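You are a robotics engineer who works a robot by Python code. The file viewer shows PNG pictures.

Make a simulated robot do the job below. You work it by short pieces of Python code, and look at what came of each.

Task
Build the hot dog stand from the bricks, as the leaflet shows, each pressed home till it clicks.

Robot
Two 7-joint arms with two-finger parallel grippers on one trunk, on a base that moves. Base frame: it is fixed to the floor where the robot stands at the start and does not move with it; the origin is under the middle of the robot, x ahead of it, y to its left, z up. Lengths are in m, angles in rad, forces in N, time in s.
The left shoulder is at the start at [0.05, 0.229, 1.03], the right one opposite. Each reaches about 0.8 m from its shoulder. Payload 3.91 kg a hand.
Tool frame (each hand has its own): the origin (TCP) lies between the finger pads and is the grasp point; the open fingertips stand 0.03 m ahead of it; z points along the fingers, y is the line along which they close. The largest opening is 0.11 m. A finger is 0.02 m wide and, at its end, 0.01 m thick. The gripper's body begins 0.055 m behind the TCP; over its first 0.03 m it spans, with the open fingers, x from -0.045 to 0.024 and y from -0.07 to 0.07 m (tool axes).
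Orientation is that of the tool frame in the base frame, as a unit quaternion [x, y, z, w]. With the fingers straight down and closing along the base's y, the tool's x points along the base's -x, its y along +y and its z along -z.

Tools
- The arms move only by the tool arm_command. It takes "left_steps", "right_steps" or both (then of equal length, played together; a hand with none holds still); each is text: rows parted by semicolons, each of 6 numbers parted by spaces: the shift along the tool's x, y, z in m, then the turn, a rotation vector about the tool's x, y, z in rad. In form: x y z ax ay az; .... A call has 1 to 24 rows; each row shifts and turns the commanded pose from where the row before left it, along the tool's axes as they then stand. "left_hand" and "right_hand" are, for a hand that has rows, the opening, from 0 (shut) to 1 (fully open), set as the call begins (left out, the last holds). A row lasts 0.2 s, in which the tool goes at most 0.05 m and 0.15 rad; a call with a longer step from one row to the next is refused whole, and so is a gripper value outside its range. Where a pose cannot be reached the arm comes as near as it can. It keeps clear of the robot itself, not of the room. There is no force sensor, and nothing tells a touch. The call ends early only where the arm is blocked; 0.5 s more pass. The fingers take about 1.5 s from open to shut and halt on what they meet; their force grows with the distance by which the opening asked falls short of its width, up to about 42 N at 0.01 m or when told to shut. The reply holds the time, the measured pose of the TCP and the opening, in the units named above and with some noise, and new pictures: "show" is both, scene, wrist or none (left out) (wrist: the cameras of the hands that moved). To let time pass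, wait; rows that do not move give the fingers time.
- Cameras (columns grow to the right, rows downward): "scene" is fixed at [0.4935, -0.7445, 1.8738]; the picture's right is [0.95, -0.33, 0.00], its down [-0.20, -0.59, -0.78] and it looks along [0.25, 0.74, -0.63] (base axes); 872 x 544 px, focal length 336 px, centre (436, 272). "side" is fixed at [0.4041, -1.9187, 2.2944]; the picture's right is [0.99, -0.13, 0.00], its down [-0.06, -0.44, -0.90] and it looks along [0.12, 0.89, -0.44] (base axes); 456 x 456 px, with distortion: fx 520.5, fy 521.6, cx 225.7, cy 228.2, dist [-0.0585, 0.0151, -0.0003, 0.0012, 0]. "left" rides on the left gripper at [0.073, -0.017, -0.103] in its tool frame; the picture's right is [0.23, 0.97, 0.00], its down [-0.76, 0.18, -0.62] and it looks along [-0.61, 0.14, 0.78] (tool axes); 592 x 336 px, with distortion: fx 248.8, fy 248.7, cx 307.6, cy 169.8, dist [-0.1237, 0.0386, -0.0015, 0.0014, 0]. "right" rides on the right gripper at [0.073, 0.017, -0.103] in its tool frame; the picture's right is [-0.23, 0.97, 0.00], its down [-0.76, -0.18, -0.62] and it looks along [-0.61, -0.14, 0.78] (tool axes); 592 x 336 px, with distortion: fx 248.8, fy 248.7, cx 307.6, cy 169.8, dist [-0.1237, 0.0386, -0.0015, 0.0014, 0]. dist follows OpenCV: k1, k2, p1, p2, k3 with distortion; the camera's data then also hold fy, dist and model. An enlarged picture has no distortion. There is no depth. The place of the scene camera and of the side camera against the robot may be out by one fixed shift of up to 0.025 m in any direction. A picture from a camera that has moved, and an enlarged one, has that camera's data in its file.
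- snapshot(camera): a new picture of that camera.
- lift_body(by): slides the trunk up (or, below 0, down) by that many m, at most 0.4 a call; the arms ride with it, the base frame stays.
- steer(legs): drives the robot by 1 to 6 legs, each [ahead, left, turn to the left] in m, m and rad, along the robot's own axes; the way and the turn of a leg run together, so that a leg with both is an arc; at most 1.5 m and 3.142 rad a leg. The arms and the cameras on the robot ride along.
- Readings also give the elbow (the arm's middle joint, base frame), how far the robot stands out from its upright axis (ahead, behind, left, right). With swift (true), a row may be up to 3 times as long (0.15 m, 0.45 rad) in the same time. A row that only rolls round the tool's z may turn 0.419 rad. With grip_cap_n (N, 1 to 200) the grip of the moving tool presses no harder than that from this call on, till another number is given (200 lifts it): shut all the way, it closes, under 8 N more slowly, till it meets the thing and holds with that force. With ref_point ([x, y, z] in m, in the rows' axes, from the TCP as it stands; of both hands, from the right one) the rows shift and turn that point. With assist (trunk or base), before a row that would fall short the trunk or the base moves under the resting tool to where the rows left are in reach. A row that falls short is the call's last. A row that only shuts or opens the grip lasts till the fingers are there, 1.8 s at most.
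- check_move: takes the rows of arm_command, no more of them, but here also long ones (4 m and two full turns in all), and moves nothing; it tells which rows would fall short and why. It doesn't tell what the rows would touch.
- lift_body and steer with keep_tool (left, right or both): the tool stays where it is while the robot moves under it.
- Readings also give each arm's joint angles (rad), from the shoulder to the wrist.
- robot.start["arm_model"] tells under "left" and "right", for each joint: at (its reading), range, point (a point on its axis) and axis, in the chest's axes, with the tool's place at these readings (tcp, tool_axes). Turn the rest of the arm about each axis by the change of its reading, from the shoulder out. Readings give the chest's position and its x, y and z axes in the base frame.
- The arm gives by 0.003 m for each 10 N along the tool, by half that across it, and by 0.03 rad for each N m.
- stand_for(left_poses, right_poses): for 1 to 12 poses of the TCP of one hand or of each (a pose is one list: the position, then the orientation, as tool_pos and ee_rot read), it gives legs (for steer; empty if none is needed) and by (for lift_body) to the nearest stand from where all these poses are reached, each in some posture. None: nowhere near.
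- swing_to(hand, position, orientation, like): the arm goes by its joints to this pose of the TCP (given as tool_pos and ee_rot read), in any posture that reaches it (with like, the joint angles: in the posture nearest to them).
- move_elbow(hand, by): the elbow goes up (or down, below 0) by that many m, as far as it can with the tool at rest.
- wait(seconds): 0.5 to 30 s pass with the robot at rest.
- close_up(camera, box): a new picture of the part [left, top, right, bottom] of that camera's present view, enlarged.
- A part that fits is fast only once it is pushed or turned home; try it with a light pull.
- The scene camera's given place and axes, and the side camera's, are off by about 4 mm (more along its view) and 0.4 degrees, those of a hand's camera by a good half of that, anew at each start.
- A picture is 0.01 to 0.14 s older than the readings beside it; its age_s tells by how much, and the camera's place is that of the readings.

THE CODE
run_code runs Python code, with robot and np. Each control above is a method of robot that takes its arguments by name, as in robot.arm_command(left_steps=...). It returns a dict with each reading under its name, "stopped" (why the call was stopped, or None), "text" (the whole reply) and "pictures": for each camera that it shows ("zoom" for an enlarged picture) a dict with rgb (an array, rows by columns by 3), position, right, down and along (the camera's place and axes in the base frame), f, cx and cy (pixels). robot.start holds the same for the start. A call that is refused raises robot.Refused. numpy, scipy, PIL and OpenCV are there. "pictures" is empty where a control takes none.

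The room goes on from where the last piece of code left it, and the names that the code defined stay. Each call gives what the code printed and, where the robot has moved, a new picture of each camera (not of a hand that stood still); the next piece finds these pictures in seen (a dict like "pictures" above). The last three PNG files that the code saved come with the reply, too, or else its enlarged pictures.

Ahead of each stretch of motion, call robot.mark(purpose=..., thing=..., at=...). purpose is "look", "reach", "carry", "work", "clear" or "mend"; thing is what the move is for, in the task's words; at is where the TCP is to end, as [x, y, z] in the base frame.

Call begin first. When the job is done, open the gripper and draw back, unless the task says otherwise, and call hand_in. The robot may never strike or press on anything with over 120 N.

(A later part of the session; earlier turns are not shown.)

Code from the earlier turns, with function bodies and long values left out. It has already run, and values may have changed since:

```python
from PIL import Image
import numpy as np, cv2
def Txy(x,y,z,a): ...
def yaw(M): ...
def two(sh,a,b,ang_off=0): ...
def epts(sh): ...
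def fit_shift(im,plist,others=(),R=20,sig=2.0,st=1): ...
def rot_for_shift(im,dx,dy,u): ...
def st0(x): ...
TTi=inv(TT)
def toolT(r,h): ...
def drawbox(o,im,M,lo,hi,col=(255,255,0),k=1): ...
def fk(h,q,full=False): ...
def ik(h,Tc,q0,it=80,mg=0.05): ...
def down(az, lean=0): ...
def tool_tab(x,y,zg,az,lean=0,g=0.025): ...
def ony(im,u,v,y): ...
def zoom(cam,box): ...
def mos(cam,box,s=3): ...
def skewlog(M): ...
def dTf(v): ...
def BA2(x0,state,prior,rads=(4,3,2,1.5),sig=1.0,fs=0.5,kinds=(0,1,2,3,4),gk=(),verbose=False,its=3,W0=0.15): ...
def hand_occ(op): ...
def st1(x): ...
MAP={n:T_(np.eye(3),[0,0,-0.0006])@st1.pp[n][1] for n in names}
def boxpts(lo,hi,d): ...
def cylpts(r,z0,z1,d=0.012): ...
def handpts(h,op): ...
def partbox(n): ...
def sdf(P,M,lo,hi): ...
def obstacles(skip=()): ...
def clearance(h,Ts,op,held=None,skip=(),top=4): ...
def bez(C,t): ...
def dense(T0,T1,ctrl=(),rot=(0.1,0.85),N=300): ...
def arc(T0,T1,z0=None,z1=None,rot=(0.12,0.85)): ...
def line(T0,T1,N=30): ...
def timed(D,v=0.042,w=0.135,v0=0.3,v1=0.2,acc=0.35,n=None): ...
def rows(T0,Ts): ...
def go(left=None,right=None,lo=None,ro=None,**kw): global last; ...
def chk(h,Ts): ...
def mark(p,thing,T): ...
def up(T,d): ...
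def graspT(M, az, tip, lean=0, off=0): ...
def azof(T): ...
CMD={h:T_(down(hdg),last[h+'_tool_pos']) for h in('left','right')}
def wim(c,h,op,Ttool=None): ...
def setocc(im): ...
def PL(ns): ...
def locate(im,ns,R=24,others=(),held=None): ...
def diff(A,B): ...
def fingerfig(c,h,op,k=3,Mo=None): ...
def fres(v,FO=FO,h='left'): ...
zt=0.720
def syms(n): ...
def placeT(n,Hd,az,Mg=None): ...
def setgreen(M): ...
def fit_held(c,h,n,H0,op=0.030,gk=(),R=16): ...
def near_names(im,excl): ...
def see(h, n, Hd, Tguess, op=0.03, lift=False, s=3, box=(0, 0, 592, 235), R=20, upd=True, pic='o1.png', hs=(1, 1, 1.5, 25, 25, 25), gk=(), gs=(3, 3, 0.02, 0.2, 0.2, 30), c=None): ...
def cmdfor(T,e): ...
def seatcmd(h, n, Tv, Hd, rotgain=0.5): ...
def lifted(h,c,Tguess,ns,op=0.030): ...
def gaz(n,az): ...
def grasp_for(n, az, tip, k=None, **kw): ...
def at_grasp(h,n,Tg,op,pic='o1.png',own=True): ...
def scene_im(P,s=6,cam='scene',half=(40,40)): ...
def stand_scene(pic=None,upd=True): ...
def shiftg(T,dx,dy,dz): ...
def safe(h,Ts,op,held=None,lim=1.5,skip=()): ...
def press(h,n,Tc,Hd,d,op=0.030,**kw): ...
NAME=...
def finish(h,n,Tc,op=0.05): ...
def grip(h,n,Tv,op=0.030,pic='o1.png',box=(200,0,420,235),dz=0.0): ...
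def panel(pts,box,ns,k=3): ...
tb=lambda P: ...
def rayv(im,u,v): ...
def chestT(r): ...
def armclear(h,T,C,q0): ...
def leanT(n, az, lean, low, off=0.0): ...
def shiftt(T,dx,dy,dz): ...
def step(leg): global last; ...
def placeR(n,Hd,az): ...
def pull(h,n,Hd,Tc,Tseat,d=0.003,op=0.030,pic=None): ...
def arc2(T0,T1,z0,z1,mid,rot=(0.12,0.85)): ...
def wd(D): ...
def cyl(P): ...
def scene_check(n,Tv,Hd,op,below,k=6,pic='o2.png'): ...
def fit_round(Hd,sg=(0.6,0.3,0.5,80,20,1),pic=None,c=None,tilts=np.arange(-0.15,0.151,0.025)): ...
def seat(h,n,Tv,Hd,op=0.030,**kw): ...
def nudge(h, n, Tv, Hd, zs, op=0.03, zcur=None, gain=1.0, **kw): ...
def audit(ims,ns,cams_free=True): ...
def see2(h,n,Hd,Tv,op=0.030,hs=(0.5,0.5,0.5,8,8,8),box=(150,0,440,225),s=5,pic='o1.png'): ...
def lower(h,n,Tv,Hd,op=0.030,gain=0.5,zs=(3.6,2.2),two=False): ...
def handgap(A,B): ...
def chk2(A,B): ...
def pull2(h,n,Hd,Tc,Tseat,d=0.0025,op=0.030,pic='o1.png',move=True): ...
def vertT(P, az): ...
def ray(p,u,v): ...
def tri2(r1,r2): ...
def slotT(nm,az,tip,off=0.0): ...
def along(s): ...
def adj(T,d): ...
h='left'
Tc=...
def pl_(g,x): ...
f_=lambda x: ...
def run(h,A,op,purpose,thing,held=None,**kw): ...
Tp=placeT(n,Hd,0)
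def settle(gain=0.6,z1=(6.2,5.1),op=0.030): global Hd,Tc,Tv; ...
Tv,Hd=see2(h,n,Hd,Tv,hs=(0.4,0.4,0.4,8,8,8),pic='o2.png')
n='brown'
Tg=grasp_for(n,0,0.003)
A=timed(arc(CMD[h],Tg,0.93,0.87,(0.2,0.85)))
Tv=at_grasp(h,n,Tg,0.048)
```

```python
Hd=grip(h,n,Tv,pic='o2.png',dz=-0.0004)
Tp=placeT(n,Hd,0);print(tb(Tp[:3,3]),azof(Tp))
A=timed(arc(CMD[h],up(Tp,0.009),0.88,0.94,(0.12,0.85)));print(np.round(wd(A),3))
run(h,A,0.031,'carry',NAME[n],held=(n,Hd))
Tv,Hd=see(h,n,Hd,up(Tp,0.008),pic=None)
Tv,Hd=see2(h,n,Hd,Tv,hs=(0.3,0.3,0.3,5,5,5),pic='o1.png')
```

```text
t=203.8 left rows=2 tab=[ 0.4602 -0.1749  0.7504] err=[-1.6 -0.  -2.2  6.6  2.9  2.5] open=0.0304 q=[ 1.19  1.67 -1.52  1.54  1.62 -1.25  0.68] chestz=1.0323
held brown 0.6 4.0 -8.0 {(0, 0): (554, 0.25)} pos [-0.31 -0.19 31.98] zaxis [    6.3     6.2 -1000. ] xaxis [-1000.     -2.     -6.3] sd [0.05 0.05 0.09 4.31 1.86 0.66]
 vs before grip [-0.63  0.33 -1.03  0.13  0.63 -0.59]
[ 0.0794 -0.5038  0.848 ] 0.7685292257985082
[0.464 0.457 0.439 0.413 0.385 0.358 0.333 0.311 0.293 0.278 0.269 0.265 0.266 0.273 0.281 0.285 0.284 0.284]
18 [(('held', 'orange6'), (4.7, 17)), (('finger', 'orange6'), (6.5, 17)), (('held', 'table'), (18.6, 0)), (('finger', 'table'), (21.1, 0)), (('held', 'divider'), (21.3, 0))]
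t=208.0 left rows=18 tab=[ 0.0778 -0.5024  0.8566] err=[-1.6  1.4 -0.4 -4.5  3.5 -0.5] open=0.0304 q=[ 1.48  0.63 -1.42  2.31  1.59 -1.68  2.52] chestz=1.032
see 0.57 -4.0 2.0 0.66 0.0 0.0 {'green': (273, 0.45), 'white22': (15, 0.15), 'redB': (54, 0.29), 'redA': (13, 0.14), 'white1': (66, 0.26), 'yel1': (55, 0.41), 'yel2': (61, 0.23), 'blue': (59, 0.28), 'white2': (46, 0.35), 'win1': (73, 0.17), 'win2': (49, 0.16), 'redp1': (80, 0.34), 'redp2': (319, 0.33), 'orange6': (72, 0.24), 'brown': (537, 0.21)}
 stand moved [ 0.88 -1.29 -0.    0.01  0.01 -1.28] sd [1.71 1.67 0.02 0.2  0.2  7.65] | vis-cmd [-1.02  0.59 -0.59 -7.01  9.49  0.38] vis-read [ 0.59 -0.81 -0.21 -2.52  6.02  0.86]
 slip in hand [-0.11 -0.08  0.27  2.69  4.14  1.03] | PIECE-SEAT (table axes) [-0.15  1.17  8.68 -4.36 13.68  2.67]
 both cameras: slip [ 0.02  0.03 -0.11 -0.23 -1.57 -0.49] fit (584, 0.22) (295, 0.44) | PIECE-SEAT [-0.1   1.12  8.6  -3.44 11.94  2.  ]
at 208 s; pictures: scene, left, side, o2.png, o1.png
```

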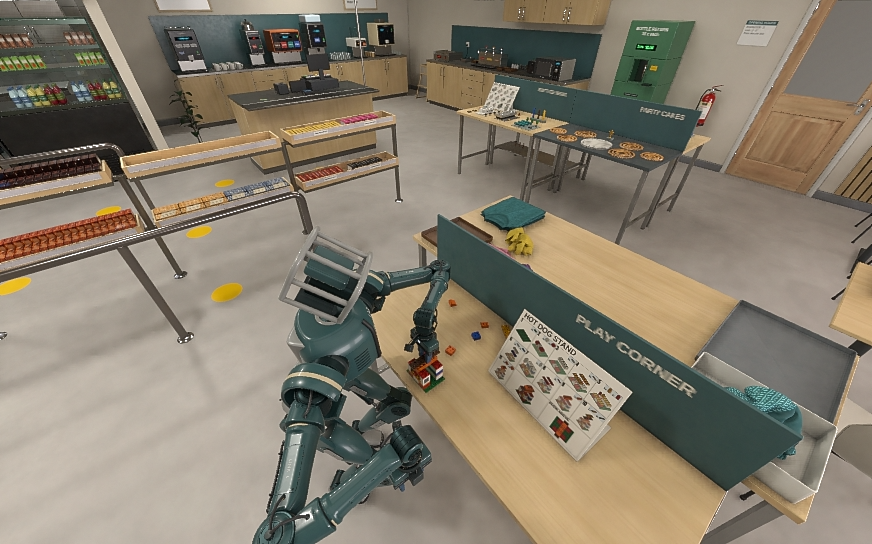

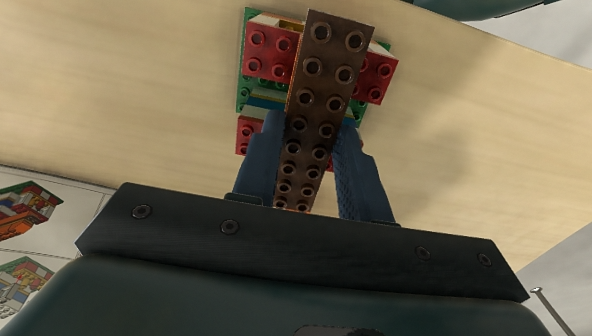

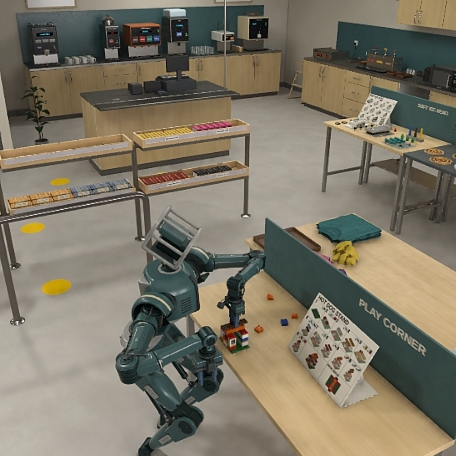

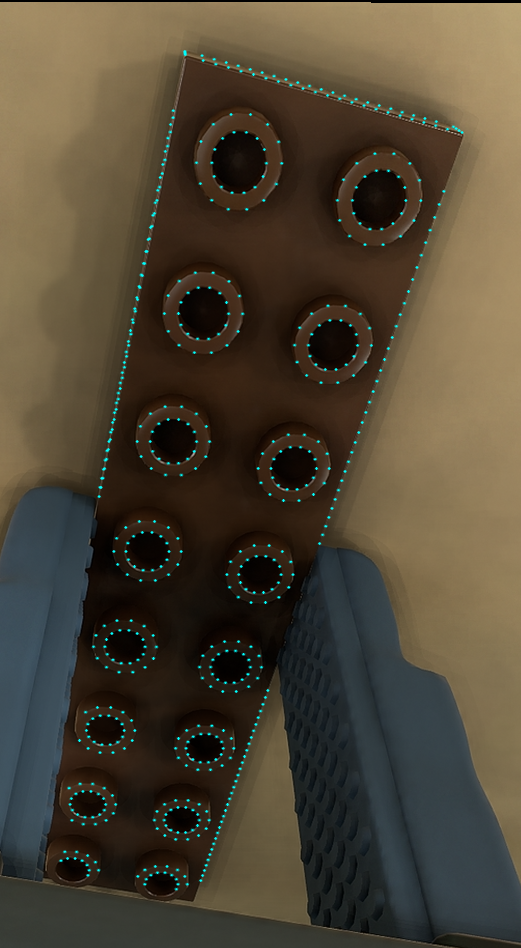

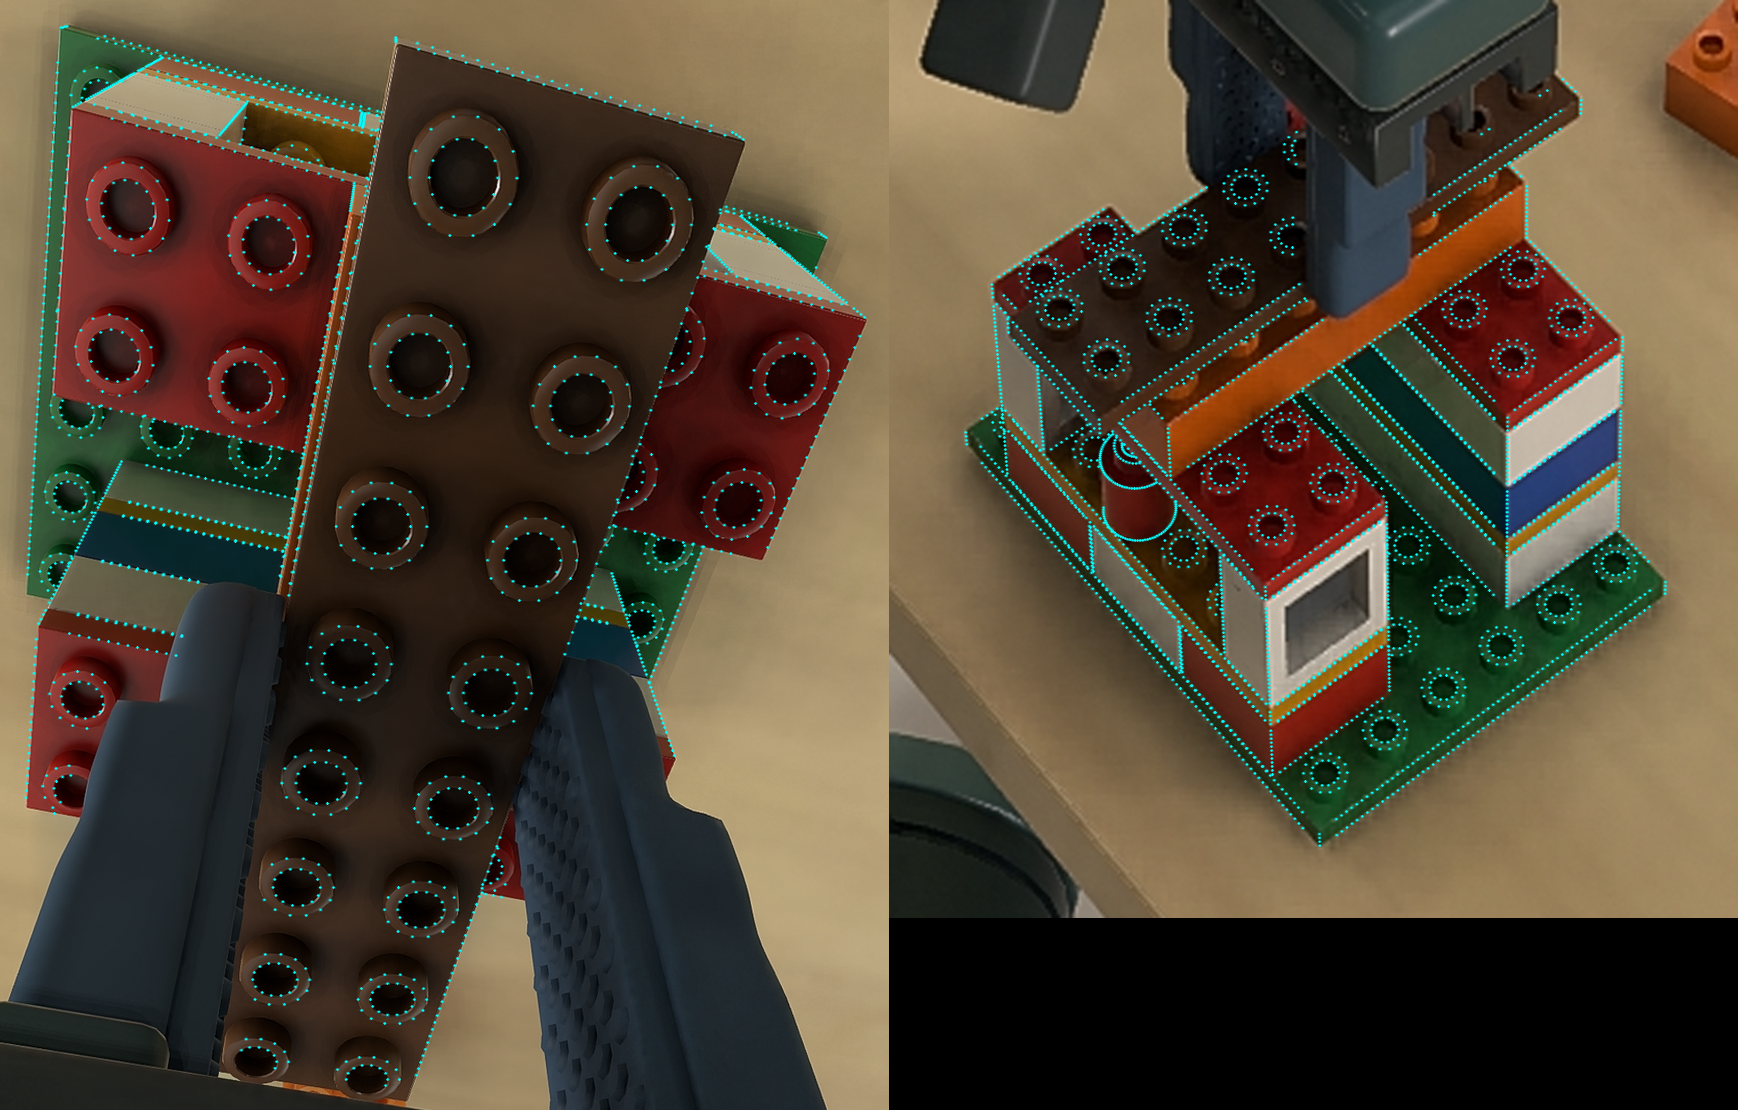

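```python
settle(0.6,z1=(7.0,5.4))
```

```text
t=208.8 left rows=2 tab=[ 0.0782 -0.5044  0.853 ] err=[-0.9 -0.  -0.8  1.2  2.4  2.6] open=0.0304 q=[ 1.48  0.62 -1.43  2.31  1.57 -1.69  2.52] chestz=1.032
see 0.61 0.0 -4.0 0.67 0.0 0.0 {'green': (255, 0.43), 'white22': (13, 0.09), 'redB': (54, 0.37), 'redA': (20, 0.29), 'white1': (71, 0.34), 'yel1': (60, 0.36), 'yel2': (62, 0.21), 'blue': (60, 0.24), 'white2': (43, 0.31), 'win1': (73, 0.18), 'win2': (56, 0.16), 'redp1': (64, 0.32), 'redp2': (329, 0.35), 'orange6': (55, 0.17), 'brown': (523, 0.21)}
 stand moved [ 0.25  0.06 -0.   -0.    0.   -2.23] sd [1.71 1.67 0.02 0.2  0.2  7.64] | vis-cmd [-0.29 -0.18  0.07 -1.89  6.64 -0.35] vis-read [ 0.62 -0.17  0.86 -3.12  4.23 -2.99]
 slip in hand [0.01 0.01 0.03 0.42 0.19 0.11] | PIECE-SEAT (table axes) [ 0.69  0.19  6.07 -2.48 -0.02  2.63]
 both cameras: slip [ 0.01  0.02 -0.09 -0.   -1.15 -0.48] fit (559, 0.27) (296, 0.44) | PIECE-SEAT [ 0.71  0.11  6.03 -0.93 -1.52  2.08]
t=209.6 left rows=3 tab=[ 0.0771 -0.5046  0.8514] err=[-1.6 -0.2  1.3  1.6  4.4  0.7] open=0.0304 q=[ 1.47  0.62 -1.44  2.31  1.57 -1.68  2.52] chestz=1.0321
see 0.61 4.0 2.0 0.67 0.0 0.0 {'green': (266, 0.48), 'white22': (13, 0.41), 'redB': (56, 0.37), 'redA': (22, 0.3), 'white1': (72, 0.25), 'yel1': (61, 0.37), 'yel2': (62, 0.21), 'blue': (59, 0.24), 'white2': (40, 0.34), 'win1': (73, 0.19), 'win2': (60, 0.1), 'redp1': (59, 0.64), 'redp2': (341, 0.35), 'brown': (545, 0.19)}
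 stand moved [ 0.17 -0.07 -0.    0.    0.   -1.53] sd [1.71 1.67 0.02 0.2  0.2  7.64] | vis-cmd [-0.77 -1.44  1.98 -0.46  9.7  -2.31] vis-read [ 0.79 -1.28  0.64 -2.02  5.32 -2.98]
 slip in hand [-0.02 -0.05  0.12 -0.23  1.52  0.74] | PIECE-SEAT (table axes) [-0.32 -0.96  4.28 -1.28  3.41  2.45]
 both cameras: slip [-0.02 -0.03  0.05 -0.76  0.77  0.31] fit (584, 0.23) (272, 0.43) | PIECE-SEAT [-0.29 -1.01  4.27 -0.83  2.58  1.96]
at 210 s; pictures: scene, left, side, o2.png
```

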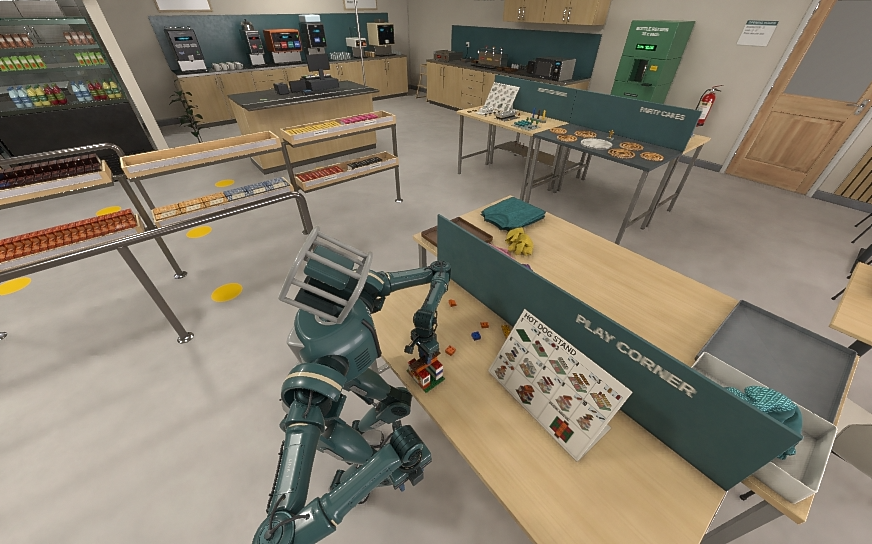

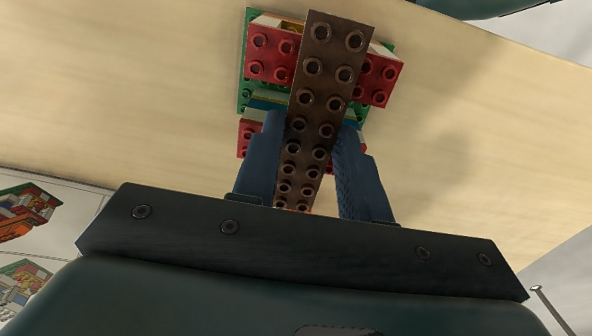

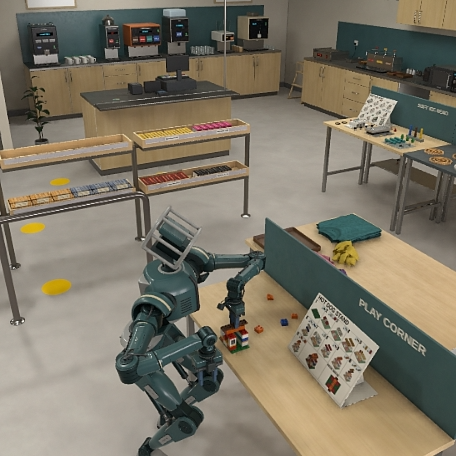

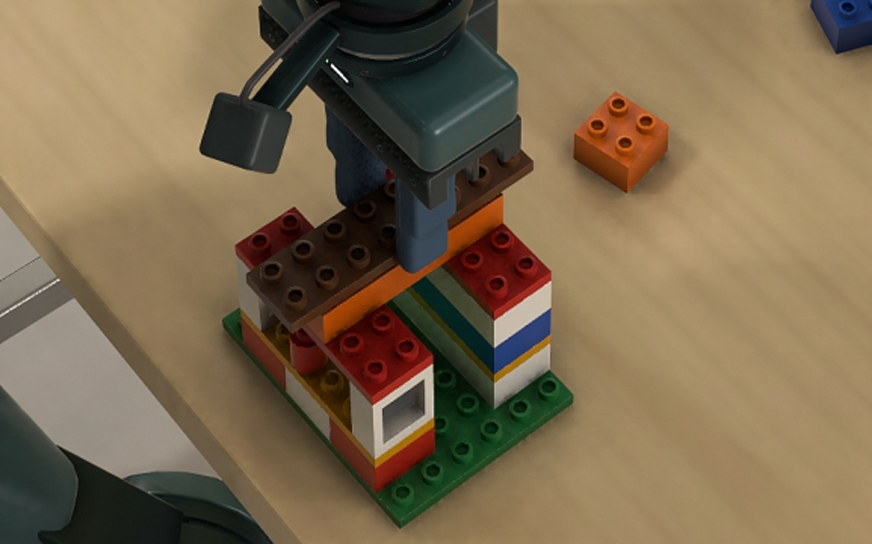

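```python
mark('mend',NAME[n],Tp)
Tc=shiftt(Tc,0.0002,0.0009,0)
go(left=[up(shiftt(Tc,-0.0001,-0.0005,0),0.0046),up(Tc,0.0046)])
Tv,Hd=see(h,n,Hd,up(Tp,0.0045),hs=(0.2,0.2,0.2,4,4,4),pic=None)
Tv,Hd=see2(h,n,Hd,Tv,hs=(0.3,0.3,0.3,5,5,5),pic='o1.png')
```

```text
t=210.3 left rows=2 tab=[ 0.0784 -0.503   0.8508] err=[-0.5  0.5 -1.6  1.2  2.4  2.6] open=0.0304 q=[ 1.47  0.62 -1.44  2.31  1.57 -1.69  2.52] chestz=1.0319
see 0.61 4.0 8.0 0.67 0.0 0.0 {'green': (249, 0.44), 'white22': (13, 0.16), 'redB': (54, 0.41), 'redA': (21, 0.22), 'white1': (71, 0.4), 'yel1': (61, 0.36), 'yel2': (61, 0.2), 'blue': (60, 0.3), 'white2': (44, 0.35), 'win1': (73, 0.17), 'win2': (58, 0.13), 'redp1': (64, 0.4), 'redp2': (329, 0.34), 'orange6': (56, 0.29), 'brown': (514, 0.21)}
 stand moved [ 0.67  0.23 -0.   -0.    0.    3.26] sd [1.71 1.67 0.02 0.2  0.2  7.64] | vis-cmd [-0.56 -1.78 -0.49 -1.8   6.95  1.32] vis-read [-0.11 -2.27  1.07 -3.02  4.54 -1.32]
 slip in hand [0.01 0.01 0.04 0.68 0.28 0.16] | PIECE-SEAT (table axes) [-0.04  0.26  4.07 -2.46  0.19  2.55]
 both cameras: slip [ 0.01  0.02 -0.09  0.16 -1.1  -0.47] fit (557, 0.27) (300, 0.41) | PIECE-SEAT [-0.01  0.19  4.02 -0.94 -1.16  1.83]
at 210 s; pictures: scene, side, o1.png
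```

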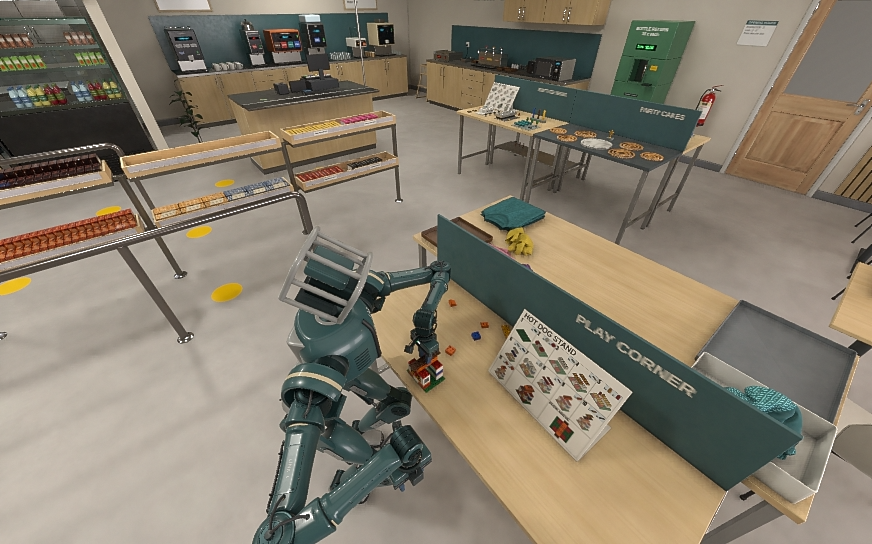

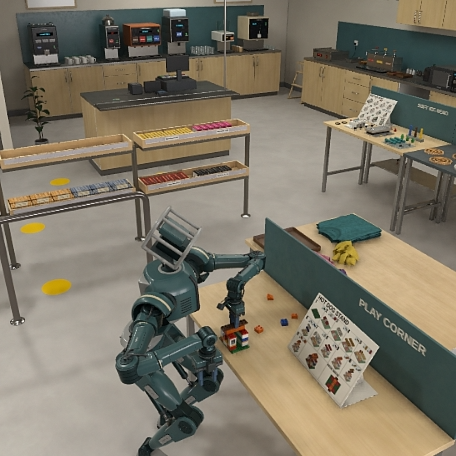

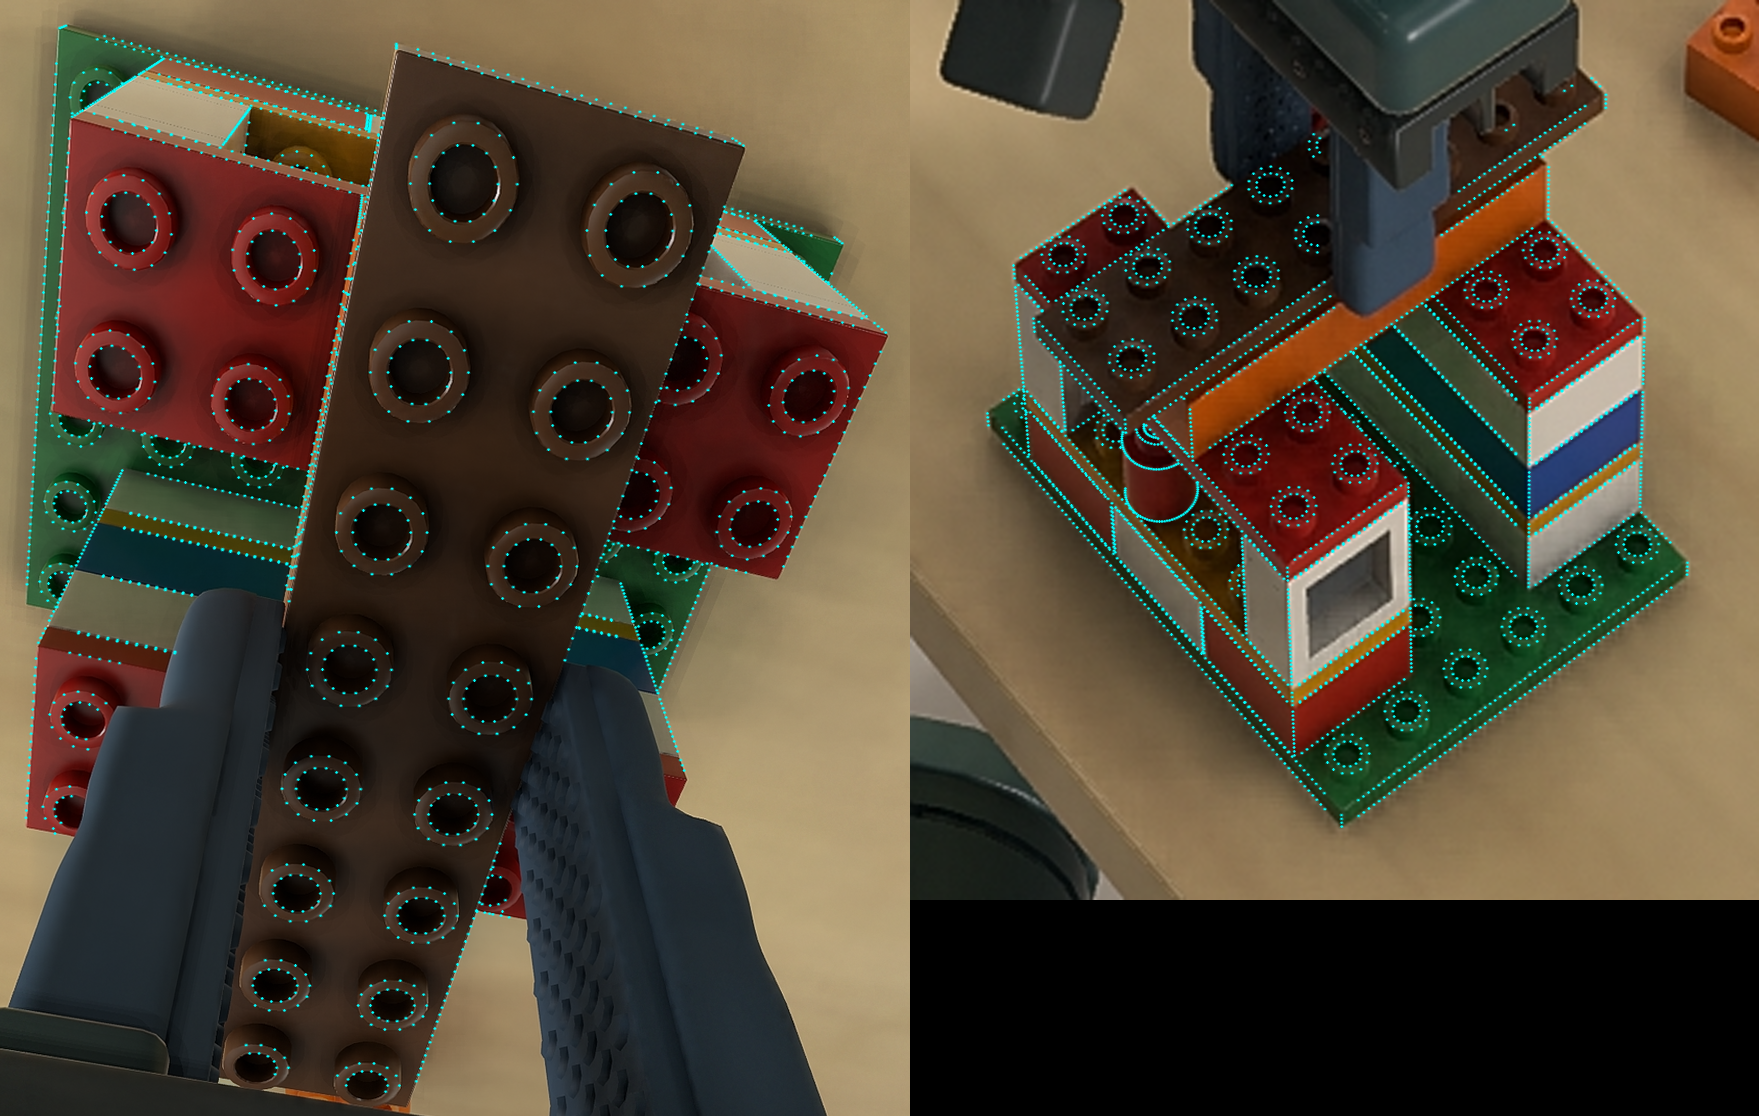

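```python
mark('work',NAME[n],Tp)
go(left=[up(Tc,0.0022)])
Tv,Hd=see(h,n,Hd,up(Tp,0.0035),hs=(0.2,0.2,0.2,4,4,4),pic=None)
if see.e[2]<3.9 and np.hypot(*see.e[:2])<0.45:
    Tv,Hd=press(h,n,Tc,Hd,0.015,pic=None)
    Tv,Hd=see2(h,n,Hd,Tv,hs=(0.4,0.4,0.4,8,8,8),pic='o2.png')
    if see.e[2]<0.35 and max(abs(see.e[3]),abs(see.e[4]))<9:
        Tseat=Tv.copy();e=pull2(h,n,Hd,Tc,Tseat,d=0.0035);print(pull2.ok,pull2.rise)
```

```text
t=210.7 left rows=1 tab=[ 0.0784 -0.503   0.8503] err=[-0.4  0.6  0.3  0.9  0.4  0.7] open=0.0304 q=[ 1.47  0.62 -1.44  2.31  1.56 -1.68  2.52] chestz=1.032
see 0.59 8.0 6.0 0.67 0.0 0.0 {'green': (252, 0.45), 'white22': (13, 0.27), 'redB': (54, 0.4), 'redA': (21, 0.2), 'white1': (71, 0.33), 'yel1': (61, 0.39), 'yel2': (62, 0.19), 'blue': (61, 0.24), 'white2': (42, 0.37), 'win1': (73, 0.15), 'win2': (59, 0.15), 'redp1': (56, 0.4), 'redp2': (332, 0.35), 'orange6': (65, 0.28), 'brown': (508, 0.21)}
 stand moved [ 0.95  0.52 -0.   -0.    0.01  2.16] sd [1.71 1.67 0.02 0.2  0.2  7.64] | vis-cmd [-0.05 -2.73  1.45 -4.27  6.52  1.57] vis-read [ 0.37 -3.32  1.11 -5.16  6.08  0.9 ]
 slip in hand [-0.01 -0.01  0.08  0.39  0.96  0.48] | PIECE-SEAT (table axes) [-0.04  0.18  3.61 -4.38 -0.38  0.66]
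t=212.1 left rows=5 tab=[ 0.0767 -0.5023  0.8463] err=[-2.1  1.2 13.5 -4.4 -6.8  0.7] open=0.0305 q=[ 1.46  0.62 -1.45  2.32  1.54 -1.68  2.52] chestz=1.0325
see 0.57 2.0 2.0 0.66 1.0 4.0 {'green': (239, 0.41), 'white22': (13, 0.09), 'redB': (54, 0.46), 'redA': (23, 0.27), 'white1': (71, 0.33), 'yel1': (61, 0.25), 'yel2': (64, 0.2), 'blue': (59, 0.22), 'white2': (41, 0.34), 'win1': (74, 0.15), 'win2': (63, 0.19), 'redp1': (68, 0.49), 'redp2': (337, 0.34), 'orange6': (66, 0.24), 'brown': (543, 0.21), 'orange22': (4, 0.74)}
 stand moved [ 1.23  0.39  0.   -0.01  0.01  1.1 ] sd [0.97 1.63 0.02 0.2  0.2  5.93] | vis-cmd [ 0.15 -3.87 13.65 -9.8   0.67  1.92] vis-read [ 2.26 -5.06  0.11 -5.42  7.46  1.23]
 slip in hand [0.02 0.01 1.57 2.43 6.21 0.66] | PIECE-SEAT (table axes) [-0.05  0.12  0.17 -7.57  0.01  0.56]
 both cameras: slip [-0.04 -0.    0.03  0.41  0.96 -0.34] fit (556, 0.24) (152, 0.62) | PIECE-SEAT [-0.07  0.06  0.25 -6.35  0.73 -0.03]
t=213.0 left rows=4 tab=[ 0.0777 -0.5028  0.8505] err=[-1.1  0.7 -0.8  5.2  1.7  0.7] open=0.0304 q=[ 1.47  0.62 -1.44  2.31  1.56 -1.69  2.52] chestz=1.0323
PULL: stand shift in picture 0.63 0.0 0.0 [ 0.04  0.07  0.06  0.57  0.55 -0.4 ] piece-seat [-0.08  0.11  0.25 -7.55  1.56  0.91] slip [ 0.   -0.04  0.06 -0.64  0.27  0.54] {(0, 0): (258, 0.43), (0, 1): (13, 0.07), (0, 2): (54, 0.32), (0, 3): (23, 0.24), (0, 4): (71, 0.38), (0, 5): (61, 0.3), (0, 6): (64, 0.17), (0, 9): (58, 0.23), (0, 10): (35, 0.32), (0, 11): (74, 0.16), (0, 12): (62, 0.18), (0, 13): (61, 0.45), (0, 14): (339, 0.34), (0, 15): (66, 0.21), (0, 16): (532, 0.21)}
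lift [ 0.2458 -0.001 ] {(0, 0): (29, 0.65)} hand vs seated [ 0.08 -0.13 -0.99 -0.24 -0.17 -0.34] vis-cmd [ 0.24 -4.09 -5.79 -9.22  0.26  1.33]
True -0.9883204862770611
at 213 s; pictures: scene, side, o2.png, o1.png
```

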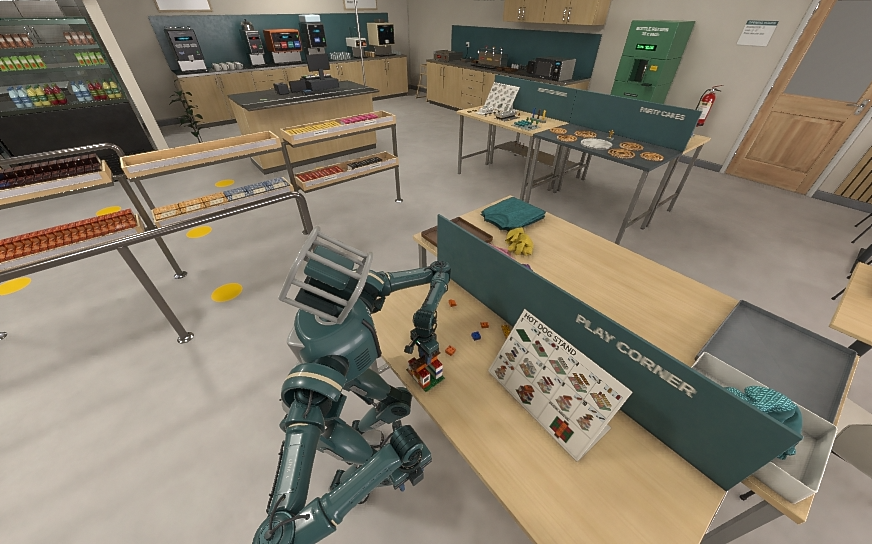

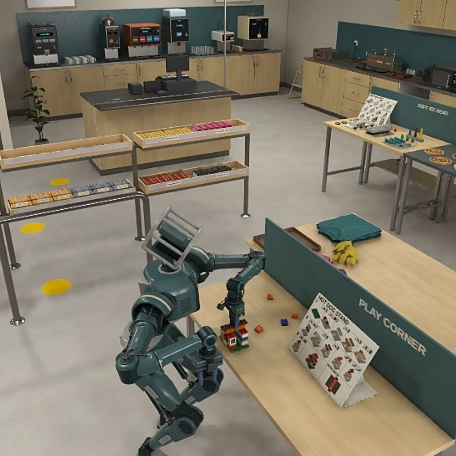

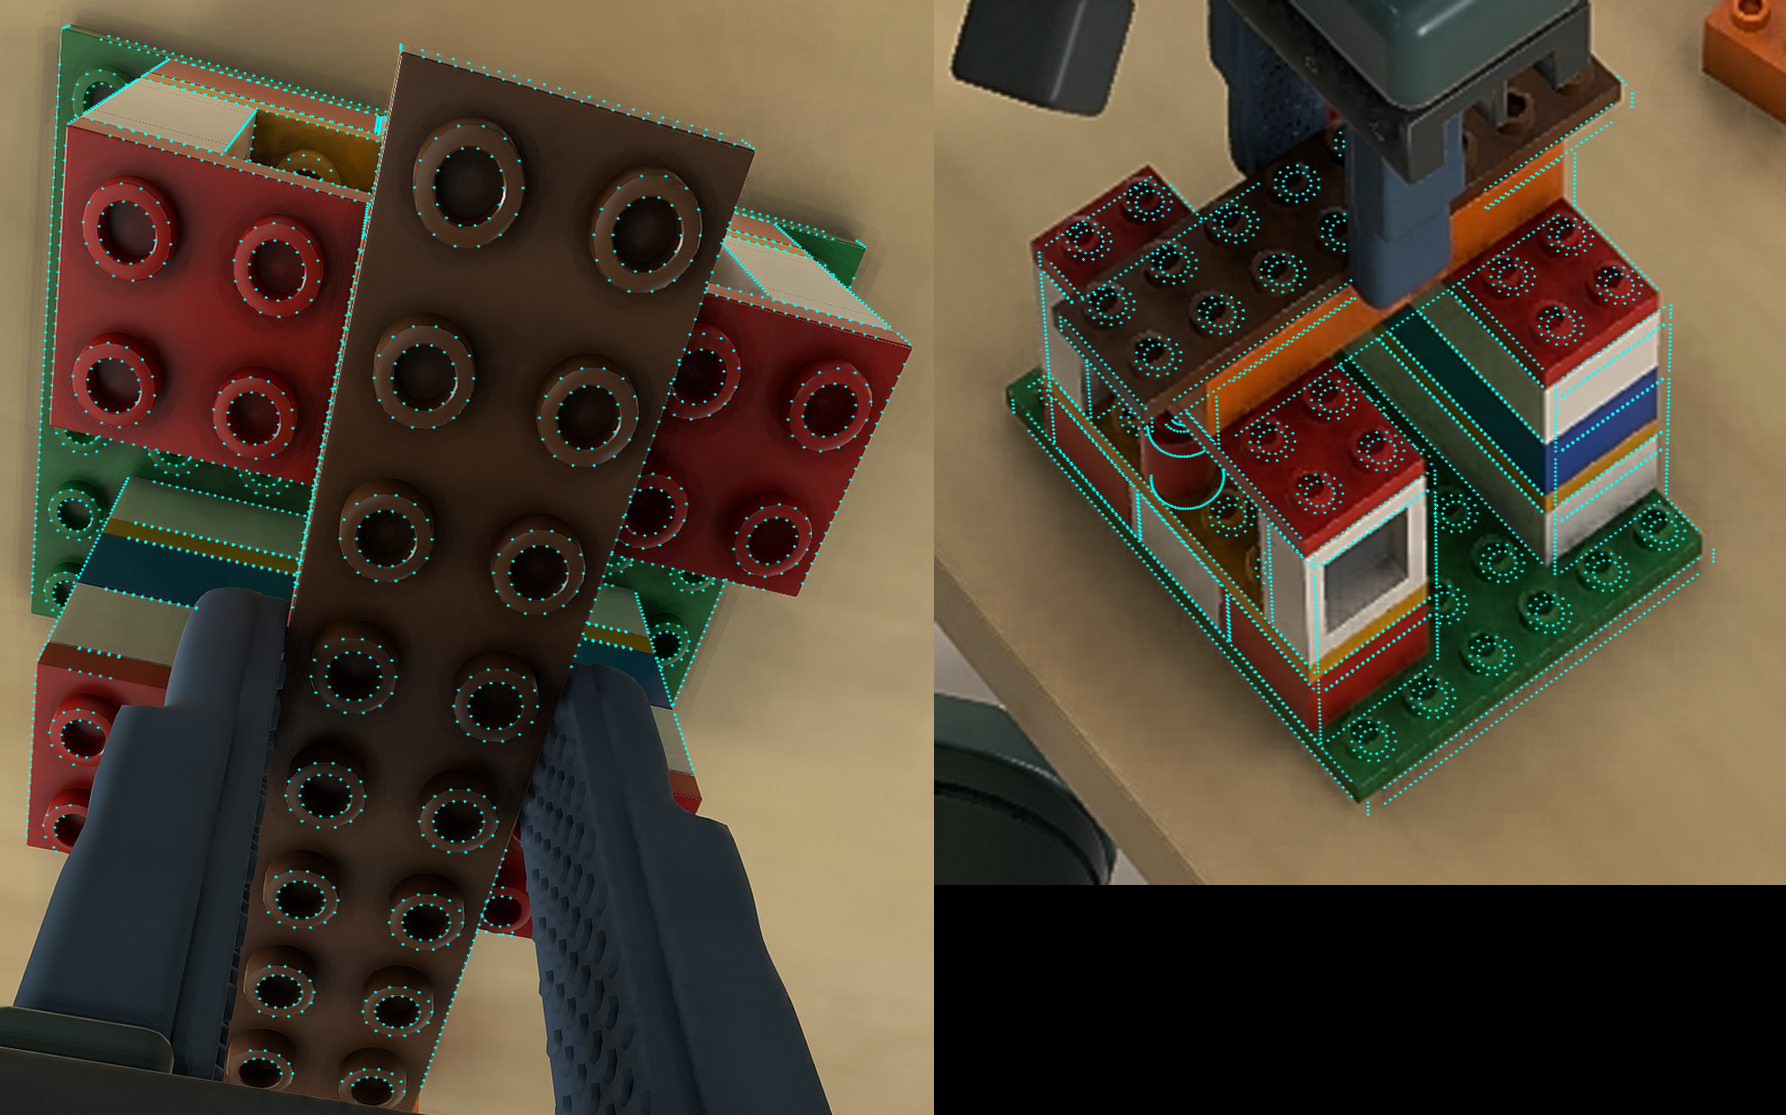

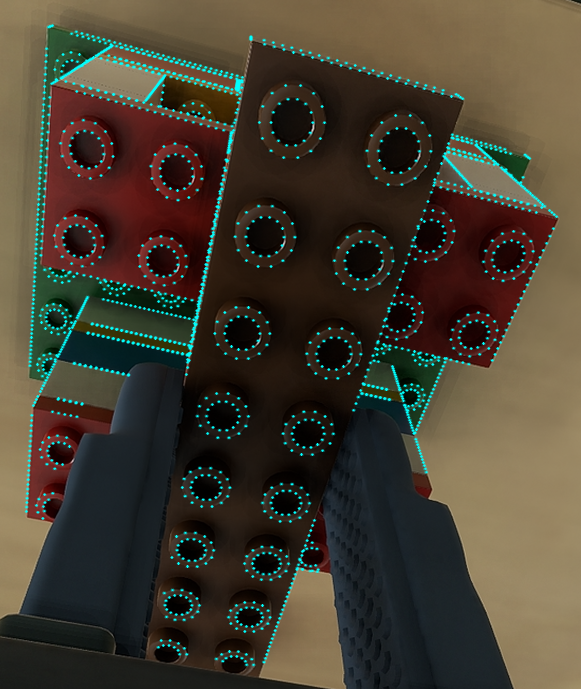

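```python
finish(h,n,up(Tc,-0.0013),op=0.048)
setgreen(MAP['green']@Txy(-0.00415,0.00016,0,-0.0015))
stand_scene();stand_scene('o2.png');print(tb(MAP['green'][:3,3]),np.degrees(yaw(TTi@MAP['green'])))
r=robot.close_up(camera='side',box=[205,310,265,370]);Image.fromarray(r['pictures']['zoom']['rgb']).resize((900,900),Image.LANCZOS).save('o1.png')
```

```text
t=213.6 left rows=1 tab=[ 0.0769 -0.5025  0.8468] err=[-2.   1.   0.3  0.9  0.4  0.7] open=0.0304 q=[ 1.46  0.62 -1.44  2.32  1.54 -1.68  2.53] chestz=1.0325
t=214.4 left rows=1 tab=[ 0.0772 -0.5031  0.8455] err=[-1.6  0.5 -1.   0.9  0.4  0.7] open=0.0476 q=[ 1.46  0.62 -1.44  2.32  1.54 -1.68  2.53] chestz=1.0325
stand by scene camera [-0.95 -0.44  2.93] {'green': (400, 0.26), 'white22': (65, 0.38), 'redB': (117, 0.2), 'redA': (66, 0.34), 'white1': (155, 0.18), 'yel1': (127, 0.26), 'yel2': (195, 0.25), 'redR': (67, 0.63), 'blue': (129, 0.2), 'white2': (115, 0.46), 'win1': (136, 0.23), 'win2': (60, 0.34), 'redp1': (168, 0.5), 'redp2': (249, 0.29), 'orange6': (114, 0.29), 'brown': (362, 0.37)}
stand by scene camera [ 0.02 -0.01 -0.21] {'green': (387, 0.22), 'white22': (65, 0.29), 'redB': (117, 0.21), 'redA': (66, 0.35), 'white1': (156, 0.2), 'yel1': (127, 0.25), 'yel2': (191, 0.25), 'redR': (64, 0.59), 'blue': (127, 0.23), 'white2': (115, 0.47), 'win1': (136, 0.17), 'win2': (58, 0.37), 'redp1': (174, 0.48), 'redp2': (250, 0.31), 'orange6': (114, 0.28), 'brown': (357, 0.4)}
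[ 0.079  -0.5029  0.72  ] -89.19109077064303
at 214 s; pictures: scene, left, side, o2.png, o1.png
```

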